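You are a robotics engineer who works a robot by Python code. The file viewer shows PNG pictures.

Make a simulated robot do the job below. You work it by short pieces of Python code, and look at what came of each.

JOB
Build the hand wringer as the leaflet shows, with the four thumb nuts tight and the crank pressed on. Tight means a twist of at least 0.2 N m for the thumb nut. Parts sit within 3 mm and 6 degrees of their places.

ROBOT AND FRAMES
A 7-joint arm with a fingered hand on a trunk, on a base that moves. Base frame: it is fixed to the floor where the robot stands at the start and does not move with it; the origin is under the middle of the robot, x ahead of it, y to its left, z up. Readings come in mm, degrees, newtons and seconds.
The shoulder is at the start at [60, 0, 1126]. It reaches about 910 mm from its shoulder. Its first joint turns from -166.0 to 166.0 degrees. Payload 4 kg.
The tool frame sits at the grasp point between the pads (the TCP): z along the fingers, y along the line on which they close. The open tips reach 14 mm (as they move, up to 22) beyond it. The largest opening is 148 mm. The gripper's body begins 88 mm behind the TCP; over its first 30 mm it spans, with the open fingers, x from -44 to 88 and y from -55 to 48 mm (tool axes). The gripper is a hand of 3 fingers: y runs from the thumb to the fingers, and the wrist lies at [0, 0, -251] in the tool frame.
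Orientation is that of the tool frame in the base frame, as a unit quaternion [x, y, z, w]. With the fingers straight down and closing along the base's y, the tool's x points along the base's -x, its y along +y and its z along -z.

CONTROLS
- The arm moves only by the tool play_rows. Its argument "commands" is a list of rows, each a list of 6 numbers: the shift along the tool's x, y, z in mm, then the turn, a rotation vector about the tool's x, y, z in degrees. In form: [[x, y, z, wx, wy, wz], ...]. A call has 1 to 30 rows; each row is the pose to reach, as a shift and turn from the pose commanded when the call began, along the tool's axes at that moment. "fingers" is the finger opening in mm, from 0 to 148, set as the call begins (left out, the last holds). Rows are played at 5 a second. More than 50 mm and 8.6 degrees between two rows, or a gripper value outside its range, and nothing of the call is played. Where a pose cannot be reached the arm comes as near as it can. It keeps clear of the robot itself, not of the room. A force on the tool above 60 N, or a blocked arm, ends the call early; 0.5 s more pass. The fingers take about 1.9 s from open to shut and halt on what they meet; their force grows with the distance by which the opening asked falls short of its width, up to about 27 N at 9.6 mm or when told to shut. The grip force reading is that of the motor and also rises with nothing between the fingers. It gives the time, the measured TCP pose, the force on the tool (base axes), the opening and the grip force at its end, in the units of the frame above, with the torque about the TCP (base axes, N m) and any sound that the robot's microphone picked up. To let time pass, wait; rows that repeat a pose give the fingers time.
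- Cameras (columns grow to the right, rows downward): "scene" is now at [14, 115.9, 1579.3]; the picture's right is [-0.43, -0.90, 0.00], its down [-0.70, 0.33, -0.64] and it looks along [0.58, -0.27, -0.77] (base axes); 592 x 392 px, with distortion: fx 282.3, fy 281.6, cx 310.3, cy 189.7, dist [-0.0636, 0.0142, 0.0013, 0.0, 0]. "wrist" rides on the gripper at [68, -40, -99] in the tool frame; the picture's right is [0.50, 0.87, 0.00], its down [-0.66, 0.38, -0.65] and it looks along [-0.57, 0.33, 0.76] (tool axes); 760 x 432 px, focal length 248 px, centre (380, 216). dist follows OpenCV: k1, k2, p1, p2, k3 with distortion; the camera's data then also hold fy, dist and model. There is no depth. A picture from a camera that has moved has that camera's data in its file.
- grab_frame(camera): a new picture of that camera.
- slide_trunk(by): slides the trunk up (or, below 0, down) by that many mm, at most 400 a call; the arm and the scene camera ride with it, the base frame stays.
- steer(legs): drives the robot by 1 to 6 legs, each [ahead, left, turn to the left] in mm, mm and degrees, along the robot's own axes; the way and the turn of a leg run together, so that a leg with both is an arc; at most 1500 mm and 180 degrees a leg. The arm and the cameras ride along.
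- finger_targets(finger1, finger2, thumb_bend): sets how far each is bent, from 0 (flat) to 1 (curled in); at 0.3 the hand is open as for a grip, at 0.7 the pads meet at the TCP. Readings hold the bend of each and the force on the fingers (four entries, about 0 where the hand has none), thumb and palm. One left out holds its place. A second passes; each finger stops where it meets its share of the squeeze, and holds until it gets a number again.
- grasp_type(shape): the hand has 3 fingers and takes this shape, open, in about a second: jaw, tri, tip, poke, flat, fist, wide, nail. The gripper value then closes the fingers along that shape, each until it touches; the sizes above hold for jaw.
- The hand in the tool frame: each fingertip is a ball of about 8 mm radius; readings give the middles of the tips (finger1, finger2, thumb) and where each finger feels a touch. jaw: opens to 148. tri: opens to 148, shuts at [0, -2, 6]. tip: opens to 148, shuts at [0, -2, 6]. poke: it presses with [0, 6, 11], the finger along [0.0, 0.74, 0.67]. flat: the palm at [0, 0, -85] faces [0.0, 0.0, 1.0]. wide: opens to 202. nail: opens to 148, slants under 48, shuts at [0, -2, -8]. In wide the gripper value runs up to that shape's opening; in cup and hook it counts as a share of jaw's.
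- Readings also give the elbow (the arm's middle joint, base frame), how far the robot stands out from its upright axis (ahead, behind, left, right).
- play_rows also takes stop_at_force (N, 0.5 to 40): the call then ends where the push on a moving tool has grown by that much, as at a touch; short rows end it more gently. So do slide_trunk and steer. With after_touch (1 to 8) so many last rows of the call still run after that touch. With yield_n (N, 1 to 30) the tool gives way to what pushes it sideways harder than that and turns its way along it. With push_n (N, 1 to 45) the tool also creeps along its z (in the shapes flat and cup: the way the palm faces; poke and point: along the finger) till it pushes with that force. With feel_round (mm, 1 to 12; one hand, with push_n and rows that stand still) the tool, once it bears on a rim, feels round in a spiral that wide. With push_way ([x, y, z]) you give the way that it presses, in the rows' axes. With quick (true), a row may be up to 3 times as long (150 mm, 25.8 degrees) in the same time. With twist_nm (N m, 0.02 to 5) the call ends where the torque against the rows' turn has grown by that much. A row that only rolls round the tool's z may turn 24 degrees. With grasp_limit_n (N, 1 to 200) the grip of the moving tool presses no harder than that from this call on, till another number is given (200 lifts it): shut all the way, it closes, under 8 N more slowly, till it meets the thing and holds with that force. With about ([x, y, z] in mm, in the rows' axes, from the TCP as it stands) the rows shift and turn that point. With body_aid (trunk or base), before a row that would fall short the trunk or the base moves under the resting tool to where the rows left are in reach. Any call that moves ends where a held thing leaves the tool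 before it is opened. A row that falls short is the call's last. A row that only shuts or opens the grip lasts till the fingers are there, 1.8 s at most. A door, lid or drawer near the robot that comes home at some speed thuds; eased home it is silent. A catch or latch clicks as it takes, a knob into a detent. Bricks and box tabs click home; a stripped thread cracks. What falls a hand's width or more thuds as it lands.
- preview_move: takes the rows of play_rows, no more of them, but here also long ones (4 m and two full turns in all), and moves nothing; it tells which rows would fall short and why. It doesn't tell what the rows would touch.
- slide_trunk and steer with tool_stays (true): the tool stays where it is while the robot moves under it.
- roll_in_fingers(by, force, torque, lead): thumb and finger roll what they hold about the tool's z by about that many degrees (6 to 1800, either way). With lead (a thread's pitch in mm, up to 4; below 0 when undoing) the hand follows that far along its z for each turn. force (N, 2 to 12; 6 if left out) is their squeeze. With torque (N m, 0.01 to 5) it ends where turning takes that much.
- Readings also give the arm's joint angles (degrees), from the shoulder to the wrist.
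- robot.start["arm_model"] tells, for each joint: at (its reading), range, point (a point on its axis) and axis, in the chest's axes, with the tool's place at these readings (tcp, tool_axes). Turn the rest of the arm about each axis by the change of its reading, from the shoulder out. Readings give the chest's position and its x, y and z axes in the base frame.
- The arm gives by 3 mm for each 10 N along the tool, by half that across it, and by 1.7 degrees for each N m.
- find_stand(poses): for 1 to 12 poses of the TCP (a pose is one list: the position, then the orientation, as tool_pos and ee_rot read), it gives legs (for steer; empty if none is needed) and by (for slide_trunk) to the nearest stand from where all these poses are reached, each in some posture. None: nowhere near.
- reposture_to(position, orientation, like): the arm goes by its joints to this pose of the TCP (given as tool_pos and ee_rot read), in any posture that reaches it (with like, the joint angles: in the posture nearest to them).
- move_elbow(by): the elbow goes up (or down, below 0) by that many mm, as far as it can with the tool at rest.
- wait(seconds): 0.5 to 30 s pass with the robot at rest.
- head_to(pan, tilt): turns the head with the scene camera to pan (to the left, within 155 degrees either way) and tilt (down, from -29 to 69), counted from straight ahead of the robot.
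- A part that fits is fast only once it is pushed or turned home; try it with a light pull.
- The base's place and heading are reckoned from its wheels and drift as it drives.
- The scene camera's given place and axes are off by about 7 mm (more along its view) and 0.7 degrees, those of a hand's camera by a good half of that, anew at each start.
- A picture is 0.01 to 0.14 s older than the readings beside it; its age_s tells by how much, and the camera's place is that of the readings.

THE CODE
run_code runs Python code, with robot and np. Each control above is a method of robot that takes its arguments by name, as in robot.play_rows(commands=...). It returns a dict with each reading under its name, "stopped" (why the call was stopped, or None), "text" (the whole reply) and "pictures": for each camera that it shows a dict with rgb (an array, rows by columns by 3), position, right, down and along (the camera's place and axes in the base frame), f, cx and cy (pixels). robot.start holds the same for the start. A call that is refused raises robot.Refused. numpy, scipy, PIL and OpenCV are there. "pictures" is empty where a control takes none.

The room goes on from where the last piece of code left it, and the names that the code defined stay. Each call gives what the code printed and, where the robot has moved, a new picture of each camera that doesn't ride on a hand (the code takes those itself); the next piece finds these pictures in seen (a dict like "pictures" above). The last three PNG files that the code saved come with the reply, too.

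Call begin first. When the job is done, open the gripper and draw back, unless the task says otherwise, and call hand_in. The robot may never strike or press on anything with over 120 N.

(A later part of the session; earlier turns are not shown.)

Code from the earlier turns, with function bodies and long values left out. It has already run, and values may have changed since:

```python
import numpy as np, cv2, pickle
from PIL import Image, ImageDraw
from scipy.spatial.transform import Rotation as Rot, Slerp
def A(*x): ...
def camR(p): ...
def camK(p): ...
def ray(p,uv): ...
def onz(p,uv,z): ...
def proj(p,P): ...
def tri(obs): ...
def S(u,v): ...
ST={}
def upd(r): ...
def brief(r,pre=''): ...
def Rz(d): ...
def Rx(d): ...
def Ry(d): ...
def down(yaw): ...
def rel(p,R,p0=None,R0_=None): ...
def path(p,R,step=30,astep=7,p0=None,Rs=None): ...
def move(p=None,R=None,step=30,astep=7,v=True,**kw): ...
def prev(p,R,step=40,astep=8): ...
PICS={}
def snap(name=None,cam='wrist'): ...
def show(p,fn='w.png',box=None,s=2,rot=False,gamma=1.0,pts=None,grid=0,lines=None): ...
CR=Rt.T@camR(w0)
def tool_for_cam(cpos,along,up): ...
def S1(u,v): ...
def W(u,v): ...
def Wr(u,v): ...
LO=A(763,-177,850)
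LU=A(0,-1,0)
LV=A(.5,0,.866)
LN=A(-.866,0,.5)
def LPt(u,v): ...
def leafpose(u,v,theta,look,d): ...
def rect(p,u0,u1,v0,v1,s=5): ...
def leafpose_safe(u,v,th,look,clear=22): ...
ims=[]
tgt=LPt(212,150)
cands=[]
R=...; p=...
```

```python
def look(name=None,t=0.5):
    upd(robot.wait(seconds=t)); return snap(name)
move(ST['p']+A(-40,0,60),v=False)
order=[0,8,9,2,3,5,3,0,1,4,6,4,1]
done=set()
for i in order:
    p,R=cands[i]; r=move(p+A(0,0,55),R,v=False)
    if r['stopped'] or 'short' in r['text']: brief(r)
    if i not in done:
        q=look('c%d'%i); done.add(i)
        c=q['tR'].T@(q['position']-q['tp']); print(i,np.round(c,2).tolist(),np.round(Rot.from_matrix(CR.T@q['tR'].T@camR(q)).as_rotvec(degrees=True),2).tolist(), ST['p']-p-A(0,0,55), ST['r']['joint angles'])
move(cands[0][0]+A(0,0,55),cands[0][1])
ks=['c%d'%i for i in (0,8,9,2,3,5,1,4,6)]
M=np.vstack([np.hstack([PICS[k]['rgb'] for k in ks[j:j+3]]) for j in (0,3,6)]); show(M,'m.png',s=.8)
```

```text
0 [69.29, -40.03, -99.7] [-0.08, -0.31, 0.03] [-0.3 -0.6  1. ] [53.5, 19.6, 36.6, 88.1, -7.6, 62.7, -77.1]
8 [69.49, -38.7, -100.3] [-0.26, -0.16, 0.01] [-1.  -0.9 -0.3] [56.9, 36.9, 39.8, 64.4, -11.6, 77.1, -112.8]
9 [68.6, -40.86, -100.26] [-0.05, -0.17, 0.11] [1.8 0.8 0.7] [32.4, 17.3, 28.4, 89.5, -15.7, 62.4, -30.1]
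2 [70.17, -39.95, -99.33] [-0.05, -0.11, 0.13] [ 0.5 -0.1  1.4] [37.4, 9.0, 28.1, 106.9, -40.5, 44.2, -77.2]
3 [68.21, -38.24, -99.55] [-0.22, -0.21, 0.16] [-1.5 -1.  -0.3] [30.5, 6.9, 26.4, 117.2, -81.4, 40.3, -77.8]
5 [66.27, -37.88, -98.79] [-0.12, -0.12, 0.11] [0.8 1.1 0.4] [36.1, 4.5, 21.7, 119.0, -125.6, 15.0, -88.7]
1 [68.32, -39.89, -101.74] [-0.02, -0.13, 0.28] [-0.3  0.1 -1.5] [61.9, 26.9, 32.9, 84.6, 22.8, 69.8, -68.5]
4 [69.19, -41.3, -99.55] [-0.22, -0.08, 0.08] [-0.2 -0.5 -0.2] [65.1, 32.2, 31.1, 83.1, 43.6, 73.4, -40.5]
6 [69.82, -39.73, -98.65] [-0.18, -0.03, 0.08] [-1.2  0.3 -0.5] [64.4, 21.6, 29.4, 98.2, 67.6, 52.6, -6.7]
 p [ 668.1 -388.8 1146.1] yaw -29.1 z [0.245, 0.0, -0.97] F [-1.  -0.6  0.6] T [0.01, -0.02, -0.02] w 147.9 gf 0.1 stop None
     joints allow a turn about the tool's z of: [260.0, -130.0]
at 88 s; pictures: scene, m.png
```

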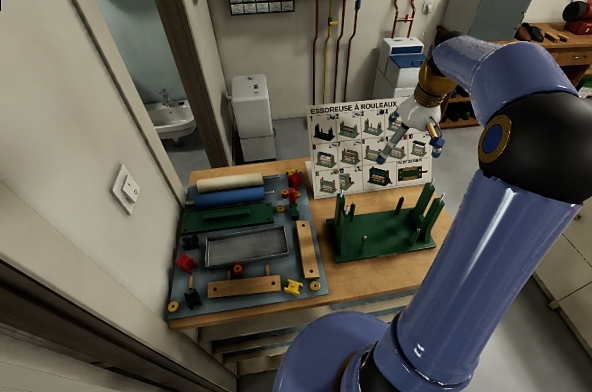

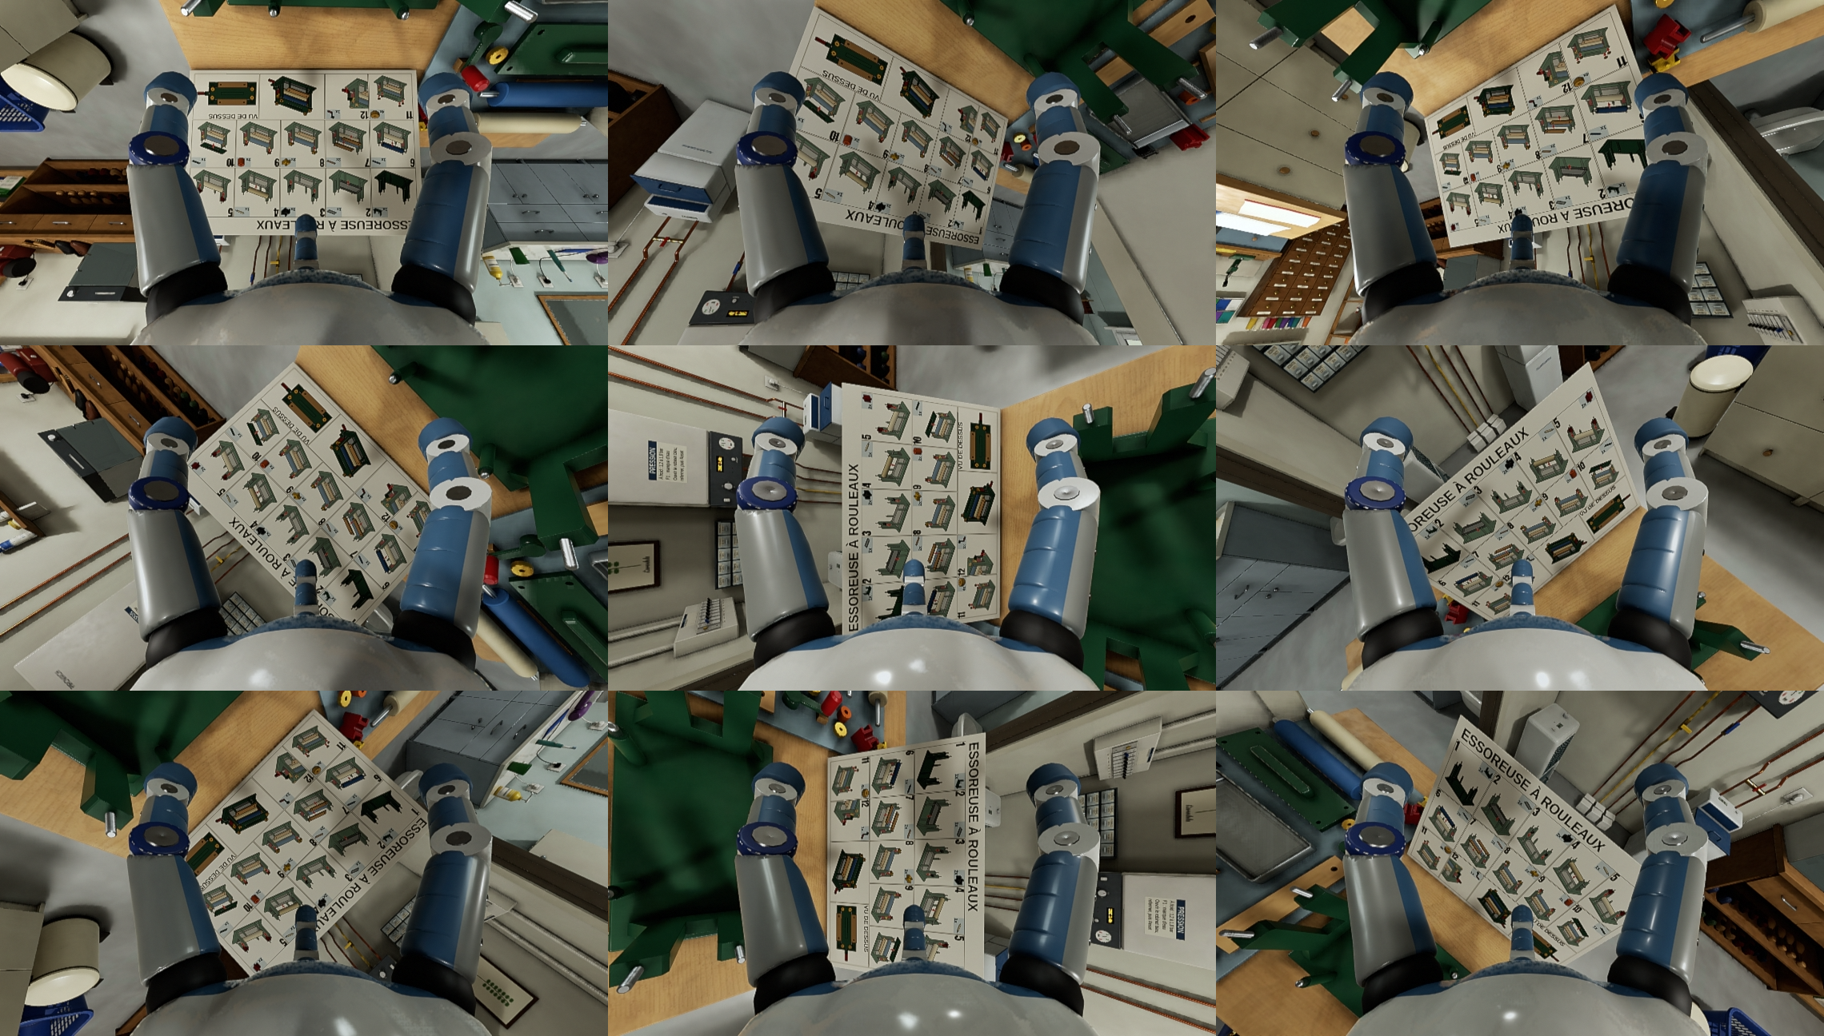

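```python
from scipy.optimize import least_squares
hm=np.zeros((432,760),np.uint8)
for poly in [[(175,85),(250,85),(250,210),(290,330),(290,432),(165,432),(152,170)],[(518,85),(595,85),(620,170),(615,300),(600,432),(485,432),(485,340)],[(360,260),(402,260),(402,340),(360,340)],[(280,330),(490,330),(490,432),(280,432)]]:
    cv2.fillPoly(hm,[np.array(poly,np.int32)],255)
def rectg(p,s=1.5):
    U,V=np.meshgrid(np.arange(0,425,1/s),np.arange(300,0,-1/s))
    P=LO+U[...,None]*LU+V[...,None]*LV
    uv=proj(p,P.reshape(-1,3)).reshape(U.shape+(2,)).astype(np.float32)
    g=cv2.cvtColor(p['rgb'],cv2.COLOR_RGB2GRAY)
    return cv2.remap(cv2.GaussianBlur(g,(0,0),.6),uv[...,0],uv[...,1],cv2.INTER_CUBIC).astype(np.float32),cv2.remap(255-hm,uv[...,0],uv[...,1],cv2.INTER_NEAREST)>0,uv
keys=ks+['l1']+['r1_%d'%i for i in range(5)]+['r2_%d'%i for i in range(5)]+['r3_0','r3_1']
RG={k:rectg(PICS[k]) for k in keys}
ref,refm,_=RG['l1']
pts=cv2.goodFeaturesToTrack(ref,220,0.03,14,mask=cv2.erode(refm.astype(np.uint8),np.ones((31,31))))[:,0].astype(int)
OBS=[];h=13;m=14
for j,(x,y) in enumerate(pts):
    if min(x,y)<h+m+1 or x>ref.shape[1]-h-m-2 or y>ref.shape[0]-h-m-2: continue
    T=ref[y-h:y+h+1,x-h:x+h+1]
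    for i,k in enumerate(keys):
        g,mk,uv=RG[k]
        if not mk[y-h-6:y+h+7,x-h-6:x+h+7].all(): continue
        G=g[y-h-m:y+h+m+1,x-h-m:x+h+m+1]
        if k[0]=='r': G=cv2.GaussianBlur(G,(0,0),1.2)
        C=cv2.matchTemplate(G,T,cv2.TM_CCOEFF_NORMED); _,mx,_,(a,b)=cv2.minMaxLoc(C)
        if mx<.85 or not(0<a<2*m and 0<b<2*m): continue
        da=.5*(C[b,a-1]-C[b,a+1])/(C[b,a-1]-2*C[b,a]+C[b,a+1]); db=.5*(C[b-1,a]-C[b+1,a])/(C[b-1,a]-2*C[b,a]+C[b+1,a])
        X=x+a-m+da;Y=y+b-m+db
        OBS.append((i,j,*proj(PICS[k],LPt(X/1.5,300-Y/1.5))))
OBS=np.array(OBS); print(len(OBS),np.bincount(OBS[:,0].astype(int)))
I=OBS[:,0].astype(int);J=OBS[:,1].astype(int);UV=OBS[:,2:]
CPos=np.array([PICS[k]['position'] for k in keys]); CRot=np.array([Rot.from_matrix(camR(PICS[k])).as_matrix() for k in keys])
def model(x,per=None):
    dp,dr,f,pl=x[:3],x[3:6],x[6],x[7:10]
    Rr=CRot@Rot.from_rotvec(dr,degrees=True).as_matrix(); Pp=CPos+CRot@dp
    if per is not None:
        Pp=Pp+per[:,:3]; Rr=Rot.from_rotvec(per[:,3:],degrees=True).as_matrix()@Rr
    Rp=Rot.from_rotvec(LU*pl[1]+LV*pl[2],degrees=True).as_matrix(); n=Rp@LN; o=LPt(212,150)+pl[0]*LN
    v=np.einsum('nij,nj->ni',Rr[I],np.c_[(UV-[380+x[10],216+x[11]])/f,np.ones(len(I))])
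    X=Pp[I]+v*(((o-Pp[I])@n)/(v@n))[:,None]
    M=np.stack([np.bincount(J,X[:,c])/np.maximum(1,np.bincount(J)) for c in range(3)],1)
    Q=np.einsum('nji,nj->ni',Rr[I],M[J]-Pp[I])
    return (Q[:,:2]/Q[:,2:]*f+[380+x[10],216+x[11]]-UV)
x0=np.r_[np.zeros(6),247.9,0,0,0,0,0]
print('before',model(x0).std())
sol=least_squares(lambda x:np.r_[model(x).ravel(),(x[6]-247.9)*1,x[10:]*1],x0,loss='soft_l1',f_scale=.3); print(np.round(sol.x,2).tolist(),model(sol.x).std())
n=len(keys)
sol2=least_squares(lambda x:np.r_[model(x[:12],x[12:].reshape(n,6)).ravel()/.15,(x[6]-247.9)*2,x[10:12]*2,(x[12:].reshape(n,6)/[.5,.5,.5,.1,.1,.1]).ravel()],np.r_[sol.x,np.zeros(6*n)],loss='soft_l1',f_scale=2)
print(np.round(sol2.x[:12],2).tolist(),model(sol2.x[:12],sol2.x[12:].reshape(n,6)).std()); 
for k,e in zip(keys,sol2.x[12:].reshape(n,6)): print(k,np.round(e,2).tolist())
```

```text
2202 [190 183 179 158 152 124 164 156  26 197  13  29  21  26  16  72  81  73  89  73  77 103]
before 3.0712059153950775
[-0.96, 5.47, -9.88, -0.58, -0.23, -0.29, 249.39, 13.6, 0.1, 0.06, -0.54, 1.64] 0.7312031316817408
[-1.18, 4.42, -7.83, -0.34, -0.2, -0.33, 248.25, 13.11, -0.02, -0.01, -0.4, -0.24] 0.19915422943112918
c0 [-0.38, 0.68, 0.32, 0.02, -0.03, -0.07]
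c8 [0.08, -0.15, -0.86, 0.01, 0.04, -0.09]
c9 [-0.11, 0.4, 0.31, -0.05, -0.12, -0.03]
c2 [0.61, 0.6, -0.21, -0.0, -0.01, 0.01]
c3 [0.11, -0.85, 0.19, -0.05, 0.04, -0.03]
c5 [0.3, 0.26, 1.53, -0.02, 0.12, -0.05]
c1 [-0.27, 1.25, -0.9, -0.06, -0.06, -0.01]
c4 [0.59, 0.03, 0.05, -0.1, -0.01, -0.06]
c6 [-0.61, -5.16, -1.75, 0.78, -0.09, 0.6]
l1 [0.43, -0.08, -0.14, 0.01, 0.1, -0.08]
r1_0 [0.03, -0.34, -0.41, 0.01, 0.1, 0.11]
r1_1 [0.24, 1.08, 0.28, -0.01, -0.04, 0.06]
r1_2 [2.08, -0.65, 0.06, 0.0, -0.03, 0.09]
r1_3 [-0.48, 0.9, 0.08, 0.05, 0.03, 0.01]
r1_4 [0.04, 0.08, 0.02, 0.1, 0.01, -0.02]
r2_0 [0.04, -0.95, 0.21, 0.03, -0.03, 0.01]
r2_1 [-0.69, -0.36, -0.01, -0.01, 0.01, 0.01]
r2_2 [-0.51, -0.02, -0.52, -0.05, 0.03, 0.02]
r2_3 [0.19, -1.23, 1.57, -0.1, -0.0, -0.06]
r2_4 [-0.27, -0.29, 0.01, 0.02, -0.01, 0.09]
r3_0 [0.28, 0.51, -0.5, -0.11, -0.02, -0.01]
r3_1 [-0.83, 0.42, 0.93, -0.04, -0.04, -0.06]
at 88 s; pictures: none, as the robot has not moved
```

```python
wk=[k for k in PICS if PICS[k]['rgb'].shape[1]==760]
CP=np.mean([PICS[k]['tR'].T@(PICS[k]['position']-PICS[k]['tp']) for k in wk],0)
CR=Rot.from_matrix([PICS[k]['tR'].T@camR(PICS[k]) for k in wk]).mean().as_matrix()
print(np.round(CP,2).tolist())
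CAL=dict(dp=sol2.x[:3].copy(),dr=sol2.x[3:6].copy(),f=247.9)
def avgpose(p):
    if 'raw' in p: p=dict(p,**p['raw'])
    Rc=Rot.from_matrix(camR(p)).as_matrix()
    Rt=Rot.from_matrix([Rc@CR.T,p['tR']]).mean().as_matrix()
    tp=.5*(p['tp']+p['position']-Rt@CP)
    return tp,Rt
def fix(p):
    raw=p.get('raw') or {k:p[k] for k in ('position','right','down','along')}
    tp,Rt=avgpose(p)
    Rc=Rt@CR; pos=tp+Rt@CP+Rc@CAL['dp']; Rc=Rc@Rot.from_rotvec(CAL['dr'],degrees=True).as_matrix()
    return dict(p,raw=raw,position=pos,right=Rc[:,0],down=Rc[:,1],along=Rc[:,2],f=CAL['f'],ap=tp,aR=Rt)
LO=LO+13*LN
for it in range(2):
    FP={k:fix(PICS[k]) for k in keys}
    RG={k:rectg(FP[k]) for k in keys}
    ref,refm,_=RG['l1']
    pts=cv2.goodFeaturesToTrack(ref,260,0.03,12,mask=cv2.erode(refm.astype(np.uint8),np.ones((31,31))))[:,0].astype(int)
    OBS=[];h=13;m=8
    for j,(x,y) in enumerate(pts):
        if min(x,y)<h+m+1 or x>ref.shape[1]-h-m-2 or y>ref.shape[0]-h-m-2: continue
        T=ref[y-h:y+h+1,x-h:x+h+1]
        for i,k in enumerate(keys):
            g,mk,uv=RG[k]
            if not mk[y-h-3:y+h+4,x-h-3:x+h+4].all(): continue
            G=g[y-h-m:y+h+m+1,x-h-m:x+h+m+1]
            if k[0]=='r': G=cv2.GaussianBlur(G,(0,0),1.2)
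            C=cv2.matchTemplate(G,T,cv2.TM_CCOEFF_NORMED); _,mx,_,(a,b)=cv2.minMaxLoc(C)
            if mx<.9 or not(0<a<2*m and 0<b<2*m): continue
            da=.5*(C[b,a-1]-C[b,a+1])/(C[b,a-1]-2*C[b,a]+C[b,a+1]); db=.5*(C[b-1,a]-C[b+1,a])/(C[b-1,a]-2*C[b,a]+C[b+1,a])
            OBS.append((i,j,*proj(FP[k],LPt((x+a-m+da)/1.5,300-(y+b-m+db)/1.5))))
    OBS=np.array(OBS); print(len(OBS),np.bincount(OBS[:,0].astype(int)))
    I=OBS[:,0].astype(int);J=OBS[:,1].astype(int);UV=OBS[:,2:]
    AP=[avgpose(PICS[k]) for k in keys]
    CPos=np.array([a+b@CP for a,b in AP]); CRot=np.array([b@CR for a,b in AP])
    def res(x): return np.r_[model(x[:12],x[12:].reshape(n,6)).ravel()/.15,(x[6]-247.9)*1,x[10:12]*3,(x[12:].reshape(n,6)/[.6,.6,.6,.08,.08,.08]).ravel()]
    sol2=least_squares(res,np.r_[CAL['dp'],CAL['dr'],247.9,np.zeros(5+6*n)],loss='soft_l1',f_scale=2)
    cov=np.linalg.inv(sol2.jac.T@sol2.jac)
    print(np.round(sol2.x[:12],2).tolist(),model(sol2.x[:12],sol2.x[12:].reshape(n,6)).std()); print(np.round(np.sqrt(np.diag(cov))[:12],2).tolist())
    print(np.round(sol2.x[12:].reshape(n,6).std(0),2).tolist())
    CAL=dict(dp=sol2.x[:3].copy(),dr=sol2.x[3:6].copy(),f=sol2.x[6]); LO=LO+sol2.x[7]*LN
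q=fix(PICS['c0']); show(q,pts=proj(q,q['ap']+np.r_[q['tips'],[[0,0,0]]]@q['aR'].T))
```

```text
[68.84, -39.95, -99.6]
2711 [222 203 211 189 194 173 191 169 179 235  18  31  17  27  14  77  88  74  97  75 100 127]
[-1.44, 3.7, -6.75, -0.38, -0.19, -0.19, 248.02, -1.15, 0.04, 0.07, -0.51, -0.54] 0.12491280934539671
[0.22, 0.27, 0.58, 0.03, 0.03, 0.05, 0.22, 0.58, 0.03, 0.03, 0.09, 0.1]
[0.37, 0.4, 0.47, 0.04, 0.04, 0.06]
2692 [218 196 213 185 187 168 188 167 184 234  18  30  20  28  15  80  89  77  99  76  97 123]
[-1.47, 3.7, -6.82, -0.39, -0.19, -0.2, 248.16, 0.07, 0.04, 0.08, -0.53, -0.5] 0.14894507421332567
[0.22, 0.27, 0.58, 0.03, 0.03, 0.05, 0.22, 0.58, 0.03, 0.03, 0.09, 0.1]
[0.37, 0.4, 0.49, 0.04, 0.04, 0.05]
at 88 s; pictures: w.png
```

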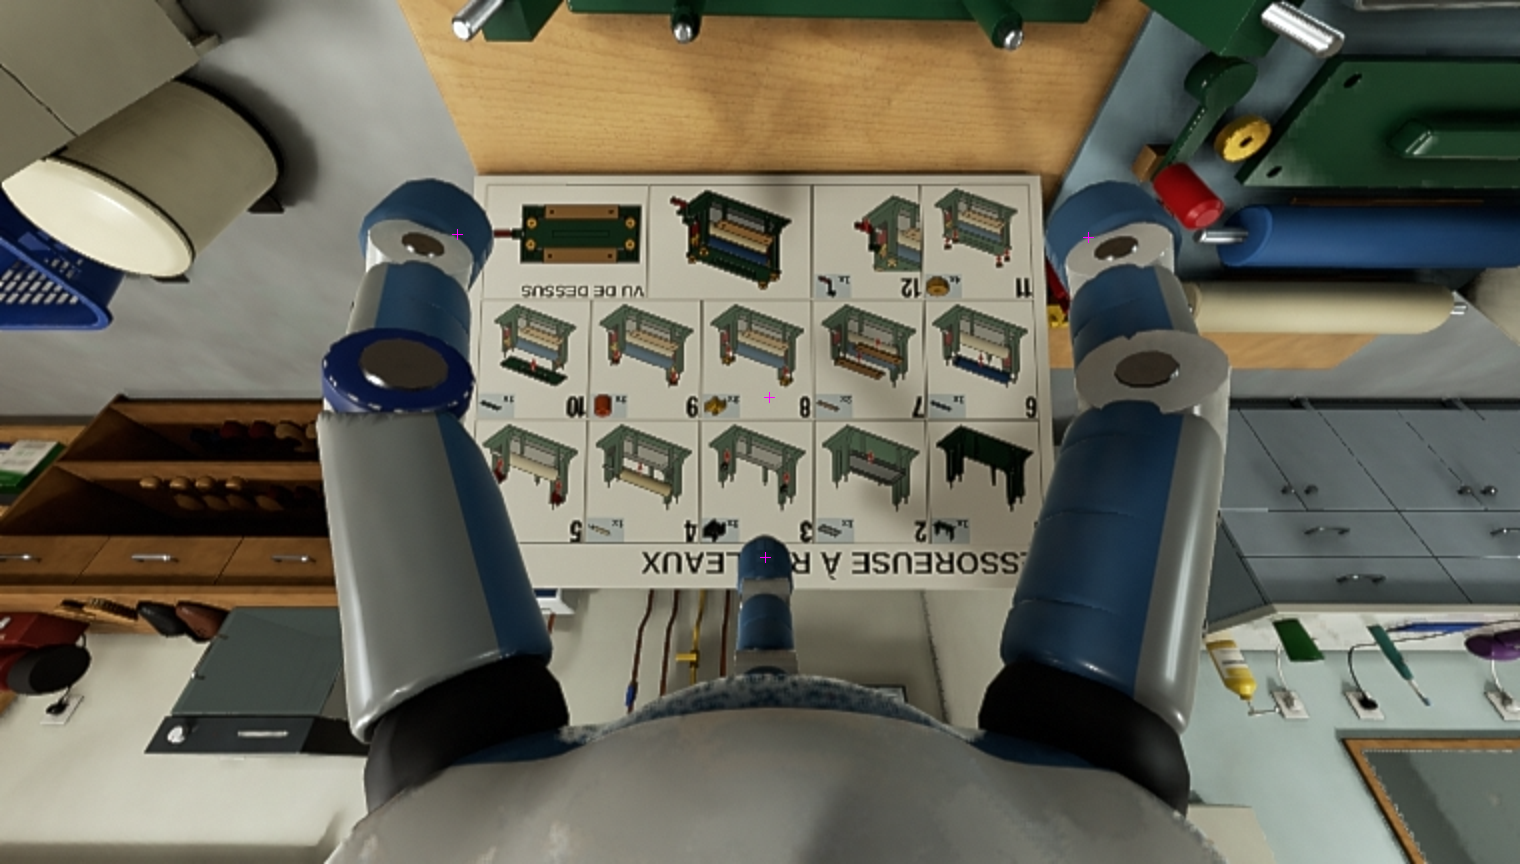

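```python
CAL['f']=248.0
_fix=fix
def fix(p):
    q=_fix(p); q['cx']=379.5; q['cy']=215.5; return q
def look(name=None,t=0.5):
    upd(robot.wait(seconds=t)); p=fix(snap())
    if name: PICS[name]=p; pickle.dump(p,open('pic_%s.pkl'%name,'wb'))
    return p
for k in wk: PICS[k]=fix(PICS[k])
def viewpose(t,az,el,d,off=20):
    l=Rz(az)@A(np.cos(np.radians(el)),0,-np.sin(np.radians(el)))
    e=np.radians(el-off); a=Rz(az)@A(np.cos(e),0,-np.sin(e)); up=Rz(az)@A(-np.sin(e),0,-np.cos(e))
    return tool_for_cam(np.array(t,float)-l*d,a,up)
def tipsw(p=None,R=None):
    p=ST['p'] if p is None else p; R=ST['R'] if R is None else R
    return p+np.array(ST['r']['fingertips'])@R.T
def yawof(R): 
    y=np.degrees(np.arctan2(-R[0,1],R[1,1])); return y-360 if y>100 else y
def go(p,R,step=35,v=False):
    # turn by way of the allowed yaw range
    y0,y1=yawof(ST['R']),yawof(R)
    if abs(y1-y0)>150:
        move((ST['p']+p)/2,down((y0+y1)/2),step=step,v=False)
    r=move(p,R,step=step,v=v)
    if not v and (r['stopped'] or 'short' in r['text']): brief(r,'!!')
    return r
FC=A(580,-345,950)
for nm,az,el,d in [('f0',0,65,330),('f1',60,65,330),('f2',-90,65,330),('f3',-180,75,330)]:
    p,R=viewpose(FC,az,el,d); print(nm,p,tipsw(p,R)[:,2].min(),yawof(R))
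    assert tipsw(p,R)[:,2].min()>1090
    go(p,R); look(nm)
show(PICS['f0'],'a.png',grid=20,gamma=.7);show(PICS['f2'],'b.png',grid=20,gamma=.7);show(PICS['f3'],'c.png',grid=20,gamma=.7)
```

```text
f0 [ 527.1 -344.7 1155.5] 1145.8415157300783 -29.897165238674837
f1 [ 553.3 -390.6 1155.5] 1145.8415157300783 30.10283476132516
f2 [ 580.3 -292.1 1155.5] 1145.8415157300783 -119.89716523867482
f3 [ 596.4 -345.3 1161.6] 1147.109146671397 -209.83651873900092
at 102 s; pictures: scene, a.png, b.png, c.png
```

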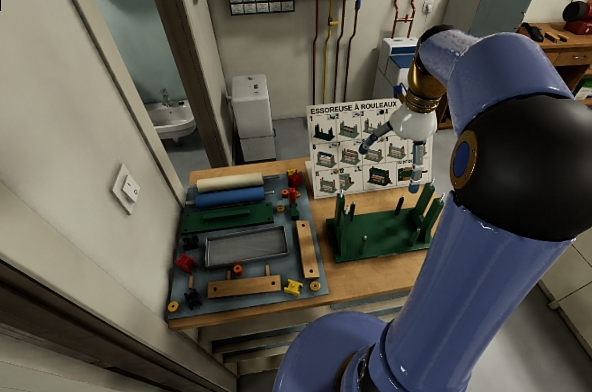

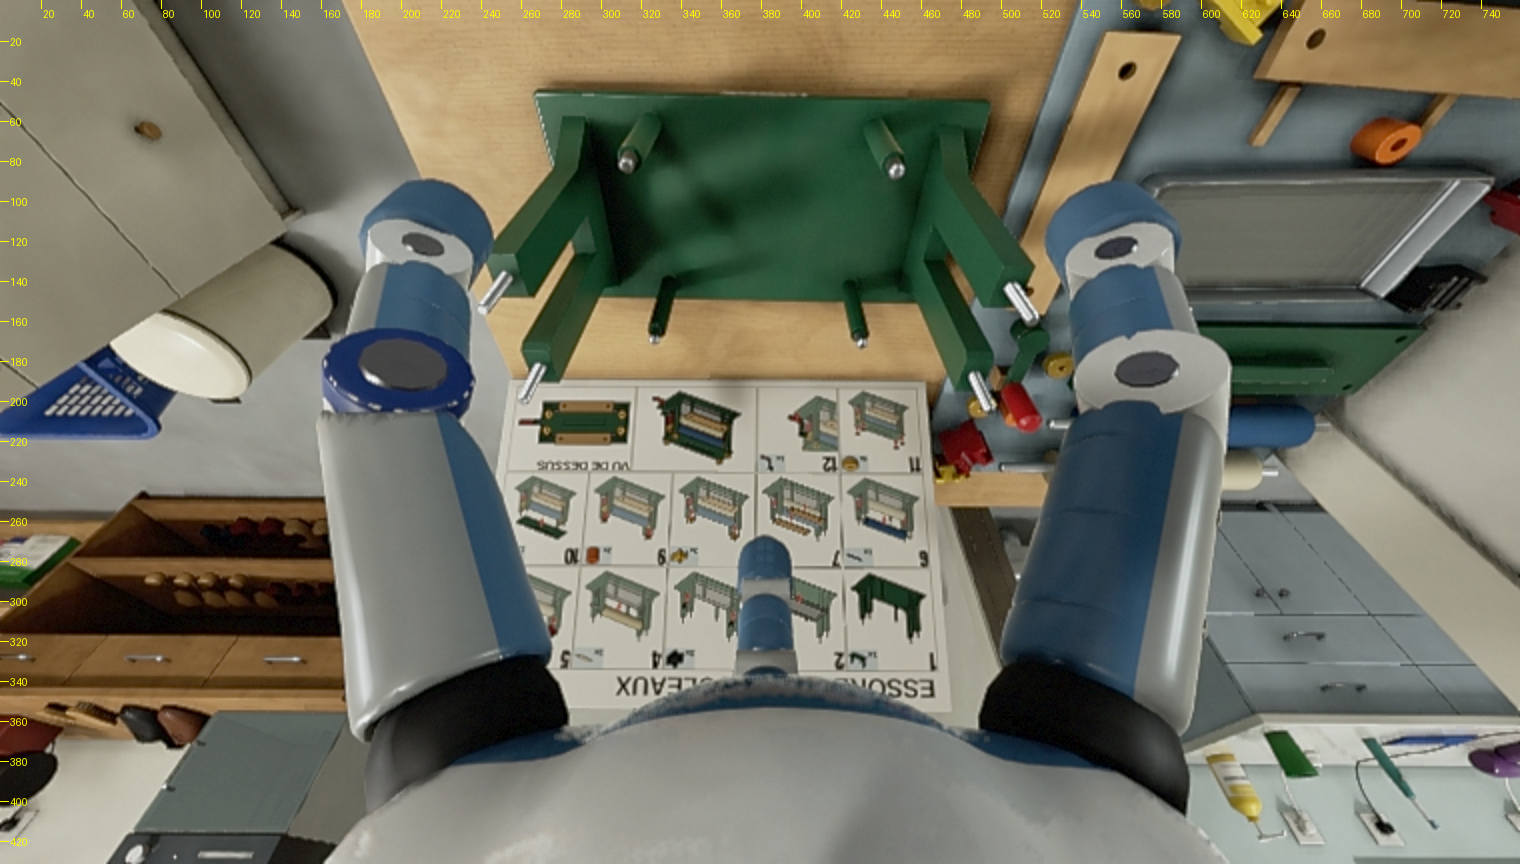

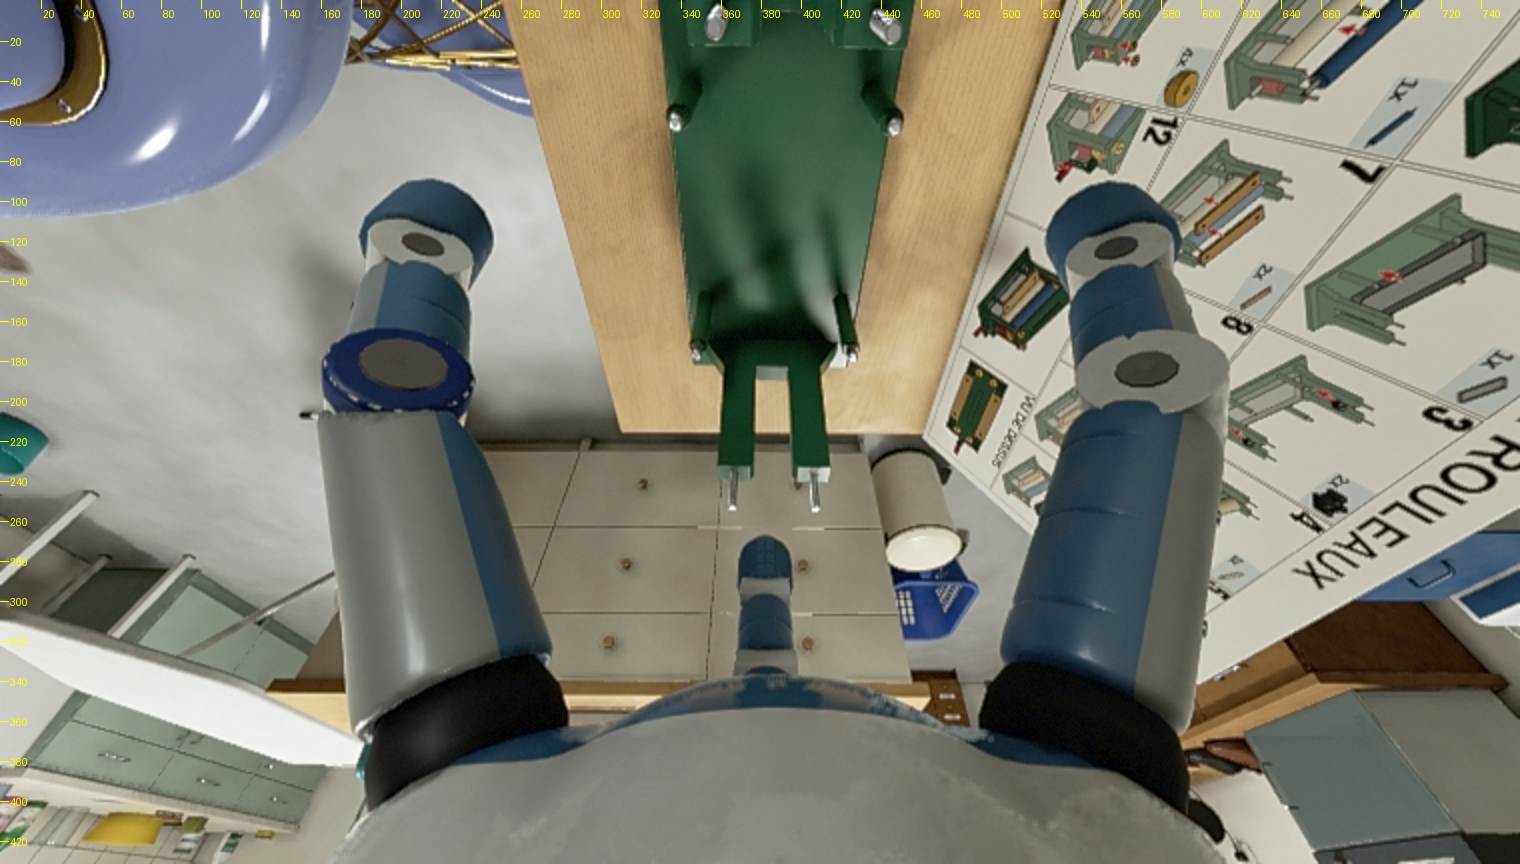

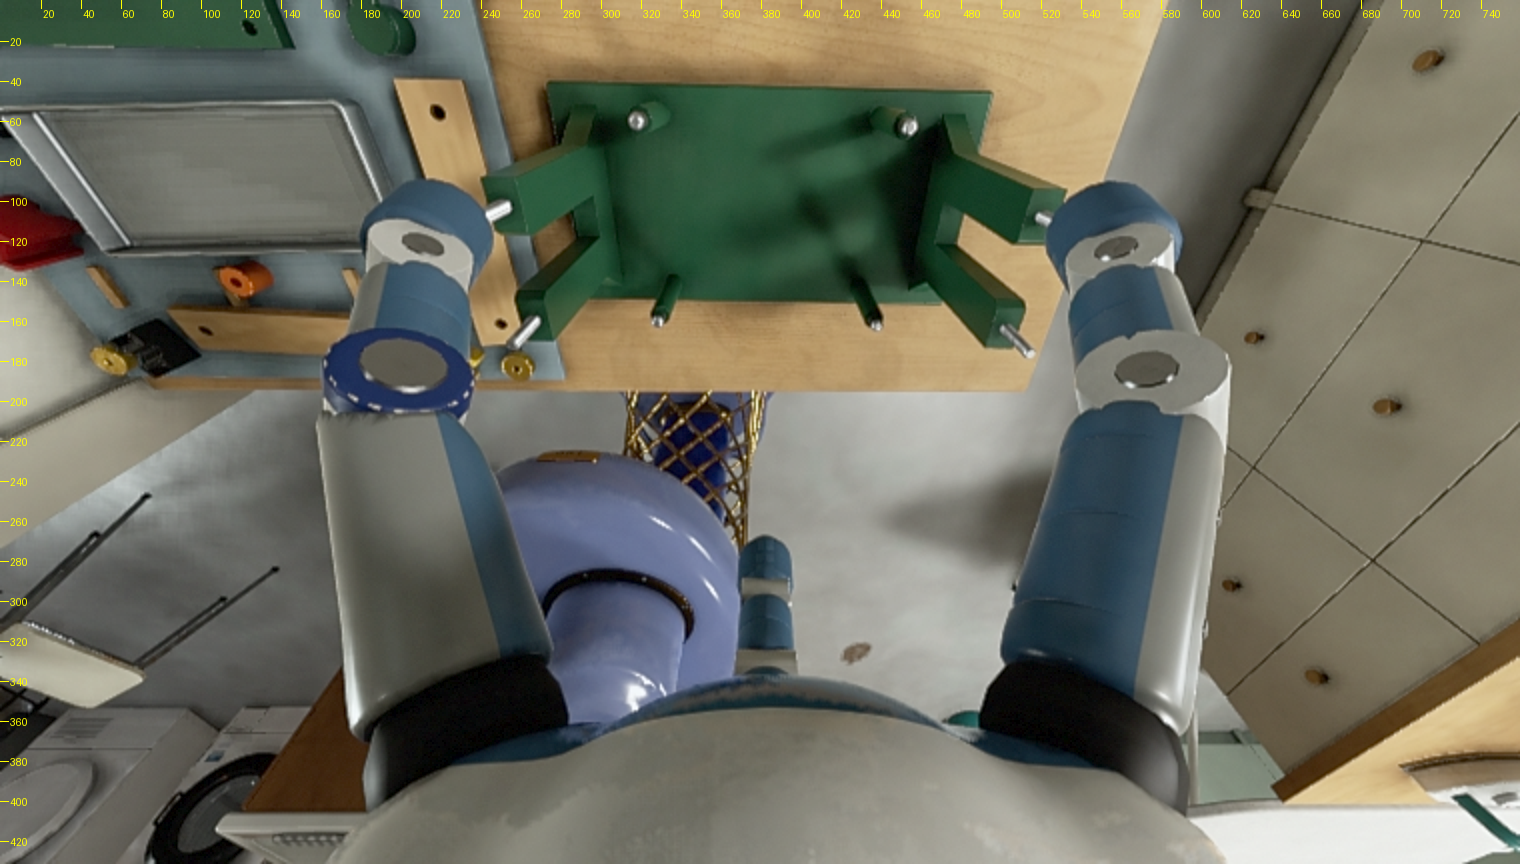

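```python
def T2(*obs,s=2):
    X,e=tri([(PICS[k],(u/s-.5,v/s-.5)) for k,u,v in obs]); return X,e
FR={}
for n,o in dict(sNL=[('f0',1031,319),('f2',714,31),('f3',514,344)],sFL=[('f0',989,406),('f2',891,35)],sNR=[('f0',484,308),('f2',733,508),('f3',1029,354)],sFR=[('f0',524,400),('f2',815,509)],
  pNL=[('f0',897,171),('f2',675,122),('f3',657,321)],pFL=[('f0',862,343),('f2',895,127),('f3',637,121)],pNR=[('f0',627,163),('f2',697,355),('f3',877,325)],pFR=[('f0',654,339),('f2',854,356),('f3',909,127)],
  bFL=[('f3',549,83),('f0',930,303)],bNR=[('f0',535,95),('f2',693,363)],bFR=[('f3',991,94),('f2',848,366)],tabNR=[('f2',620,433),('f3',1027,389)],matNR=[('f3',563,379),('f1',0,0)][:1]*2).items():
    try: FR[n]=T2(*o)[0]; print(n,*T2(*o))
    except Exception as e: pass
for nm,t,az,el,d in [('m0',[560,40,870],-180,80,300),('m1',[700,-20,870],-120,75,300),('m2',[780,-40,870],0,65,280),('m3',[580,40,870],0,70,280),('m4',[600,120,870],70,65,280)]:
    p,R=viewpose(t,az,el,d); print(nm,p,tipsw(p,R)[:,2].min(),tipsw(p,R)[:,1].max(),yawof(R),prev(p,R)[:50])
```

```text
sNL [ 562.7 -225.2 1056.8] [0.3 0.2 0.1]
sFL [ 618.6 -226.  1055. ] [0.3 0.3]
sNR [ 558.2 -474.5 1057.7] [0.8 1.1 0.4]
sFR [ 613.8 -475.7 1057.6] [0.6 0.6]
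pNL [ 531.9 -273.6  956. ] [0.4 0.3 0.2]
pFL [ 648.1 -276.1  955.3] [0.3 0.3 0.3]
pNR [ 529.1 -424.4  955.2] [0.7 0.8 0.1]
pFR [ 646.  -426.4  954.4] [0.7 0.9 0.8]
bFL [ 664.4 -203.9  873.2] [0.2 0.2]
bNR [ 512.4 -495.9  873.1] [1.1 1.1]
bFR [ 660.1 -498.   873.9] [1.2 1.2]
tabNR [ 415.7 -609.8  852.6] [2. 2.]
matNR [ 424.  -149.1  843.9] [0. 0.]
m0 [ 552.7   39.7 1052.7] 1031.14694540042 110.8181770707499 -209.52243182627495 every row is in reach
fingertips at the last pose,
m1 [ 704.5  -12.7 1052.6] 1038.131371882725 58.66934690152894 -149.83651873900092 every row is in reach
fingertips at the last pose,
m2 [ 748.3  -39.7 1030.2] 1020.5261263782459 31.68573958310975 -29.897165238674837 every row is in reach
fingertips at the last pose,
m3 [ 562.3   40.3 1032.4] 1025.042364688786 111.68573958310975 -29.96127575295604 every row is in reach
fingertips at the last pose,
m4 [ 588.9   90.3 1030.2] 1020.5261263782459 167.85568206063795 40.10283476132516 would fall short: row 11, 12, 13, 14 (row 11: join
at 102 s; pictures: scene
```

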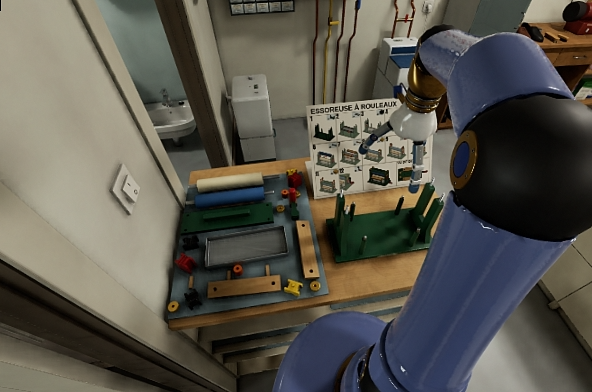

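```python
move([570,-60,1160],down(-200),v=False)
for nm,t,az,el,d in [('m0',[560,40,870],-180,80,300),('m1',[700,-20,870],-120,75,300),('m2',[780,-40,870],0,65,280),('m3',[580,40,870],0,70,280),('m4',[600,120,870],70,65,280)]:
    p,R=viewpose(t,az,el,d); go(p,R); look(nm); print(ST['r']['elbow'])
show(PICS['m0'],'a.png',grid=20,gamma=.7);show(PICS['m2'],'b.png',grid=20,gamma=.7);show(PICS['m4'],'c.png',grid=20,gamma=.7)
```

```text
[298.8, -166.2, 1448.6]
[430.2, -217.3, 1372.9]
[477.7, -246.5, 1308.5]
[419.7, -241.3, 1377.1]
[476.1, -229.1, 1319.7]
at 118 s; pictures: scene, a.png, b.png, c.png
```

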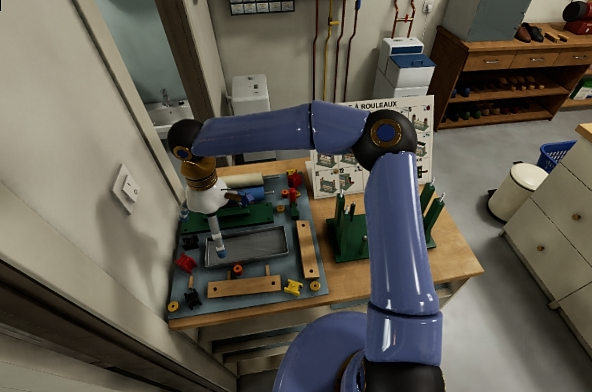

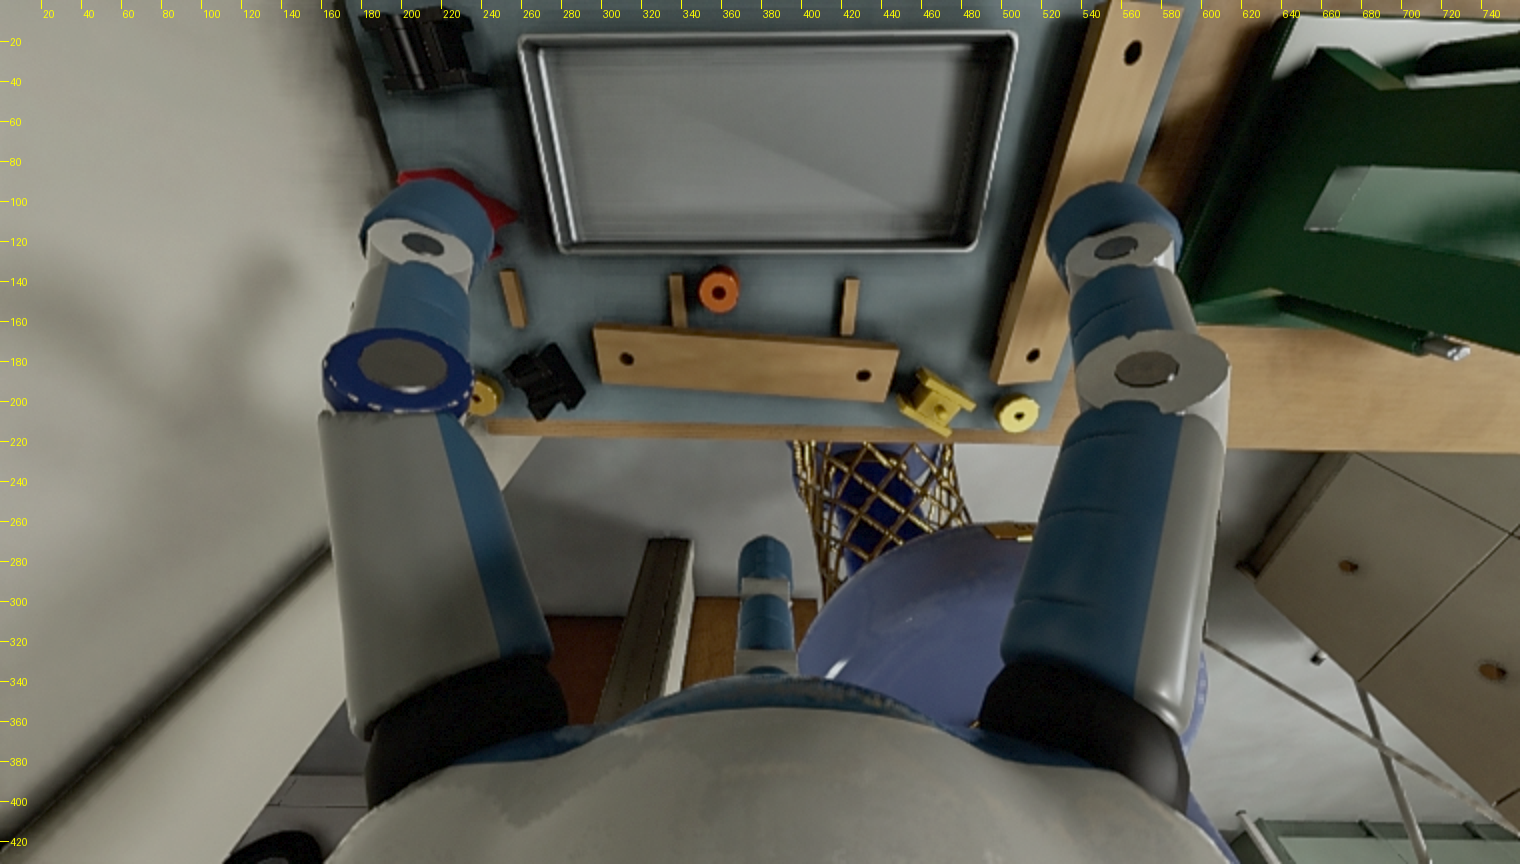

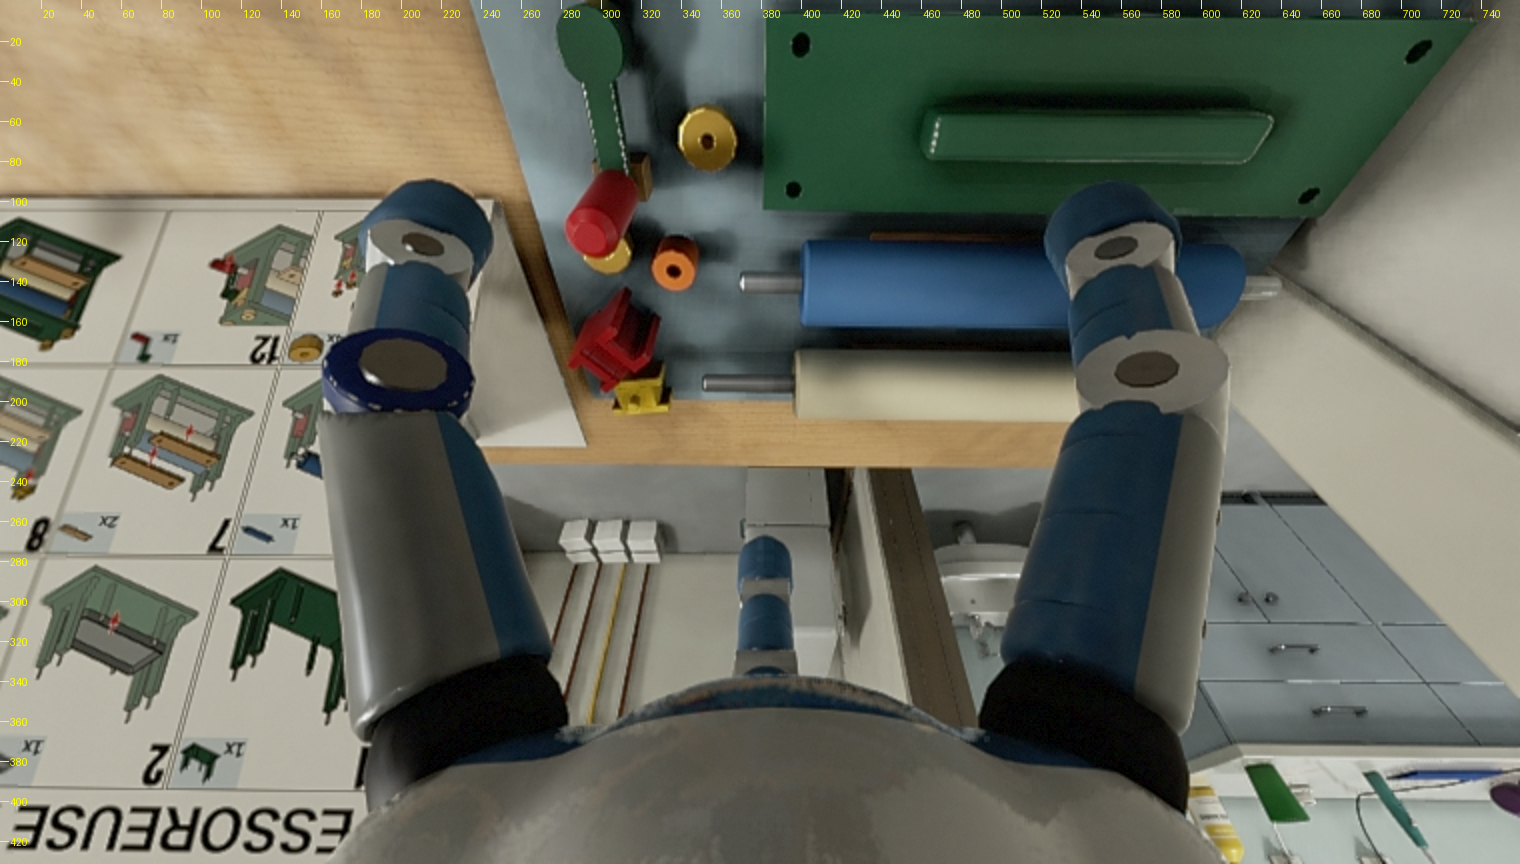

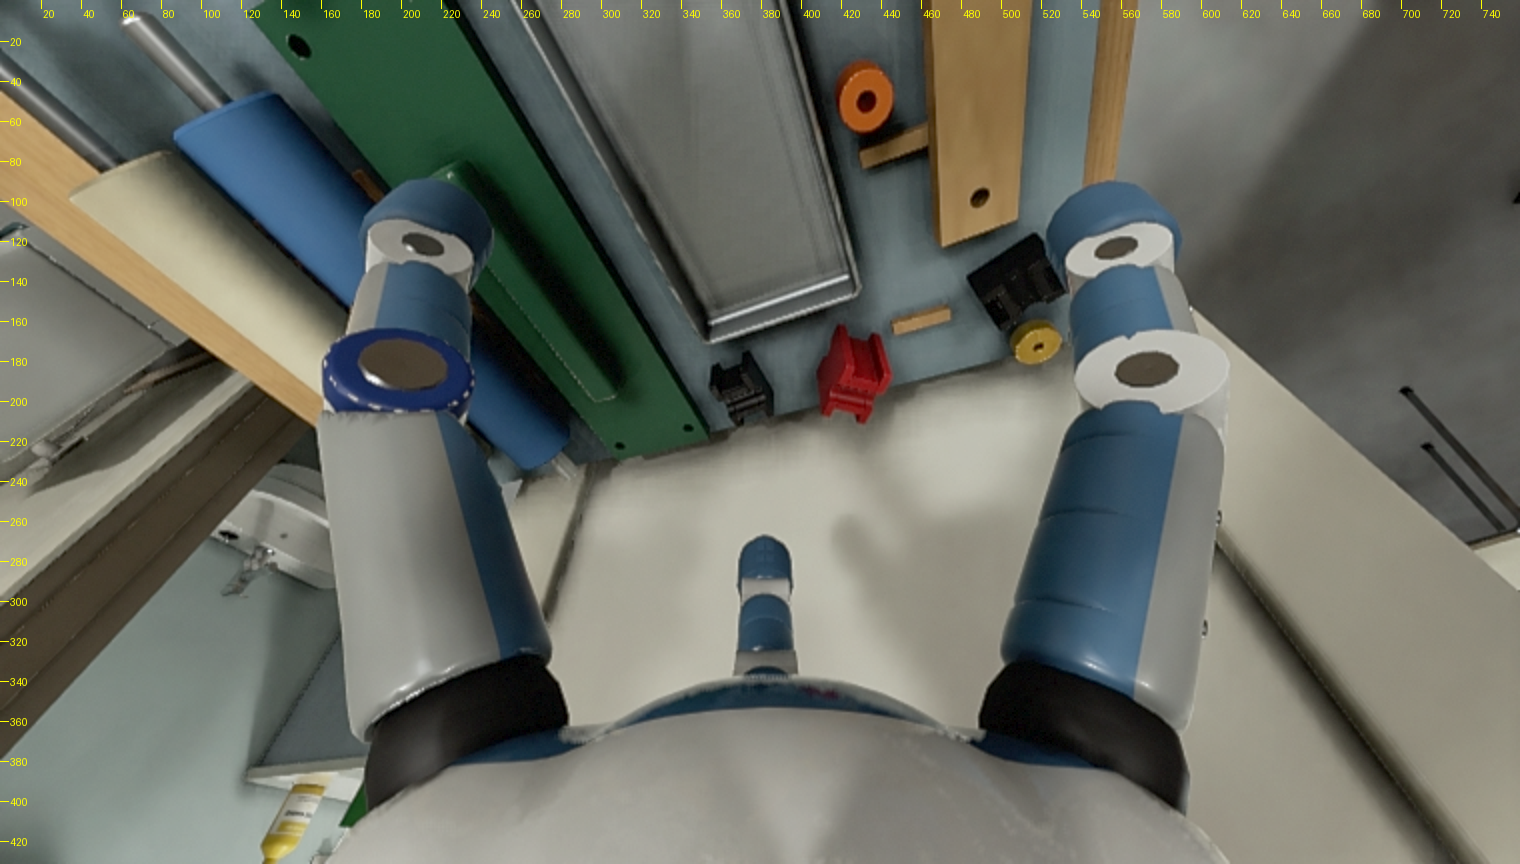

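```python
for n,o in dict(orange1=[('m0',719,292),('m4',867,100)],hole1=[('m0',626,359),('m4',980,197)],nut1=[('m0',480,398),('m4',1038,347)],strip=[('m0',501,270),('m4',892,325)],
  plateFR=[('m2',793,189),('m4',299,46)],plateFL=[('m2',1309,195),('m4',620,446)],plateNL=[('m2',1419,51),('m4',688,428)],blueR=[('m2',741,282),('m4',130,18)],trayNL=[('m0',558,251),('m4',858,294)],trayFL=[('m0',520,37),('m4',708,341)],
  wall1=[('m2',1310,219),('m4',620,460)]).items(): print(n,*T2(*o))
def ortho(p,x0,x1,y0,y1,z,s=3):
    # picture: up = +x, right = -y
    Y,X=np.meshgrid(np.arange(y1,y0,-1/s),np.arange(x1,x0,-1/s))
    P=np.stack([X,Y,np.full_like(X,z)],-1)
    uv=proj(p,P.reshape(-1,3)).reshape(X.shape+(2,)).astype(np.float32)
    dep=(P-p['position'])@p['along']; uv[dep<5]=-100
    return cv2.remap(p['rgb'],uv[...,0],uv[...,1],cv2.INTER_CUBIC)
def oshow(p,x0,x1,y0,y1,z,s=3,fn=None,g=20,gamma=.7,polys=None):
    im=ortho(p,x0,x1,y0,y1,z,s); I=Image.fromarray((255*(im/255.)**gamma).astype(np.uint8)); D=ImageDraw.Draw(I)
    for y in range(int(np.ceil(y0/g))*g,int(y1),g): a=(y1-y)*s; D.line([(a,0),(a,8)],fill=(255,255,0)); D.text((a+2,8),str(y),fill=(255,255,0))
    for x in range(int(np.ceil(x0/g))*g,int(x1),g): a=(x1-x)*s; D.line([(0,a),(8,a)],fill=(255,255,0)); D.text((10,a-5),str(x),fill=(255,255,0))
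    for L in (polys or []): D.line([((y1-q[1])*s,(x1-q[0])*s) for q in L],fill=(255,0,255))
    if fn: I.save(fn)
    return np.array(I)
oshow(PICS['m3'],420,760,-200,280,872,3.3,'a.png'); show(PICS['m1'],'b.png',grid=20,gamma=.7); show(PICS['m3'],'c.png',grid=20,gamma=.7)
```

```text
orange1 [535.9  67.6 887.3] [0.2 0.2]
hole1 [491.3 128.  880.1] [0.4 0.4]
nut1 [467.5 221.  891.9] [0.4 0.4]
strip [541.1 203.4 857.9] [1.9 1.9]
plateFR [747.  -27.7 882. ] [0. 0.]
plateFL [749.8 221.1 881. ] [0.4 0.4]
plateNL [694.1 221.1 881.4] [0.2 0.2]
blueR [788.7 -53.4 894.8] [0. 0.]
trayNL [557.9 154.3 889.3] [0.8 0.8]
trayFL [650.1 157.  883.2] [0.6 0.6]
wall1 [766.2 243.9 869.7] [1.2 1.2]
at 118 s; pictures: a.png, b.png, c.png
```

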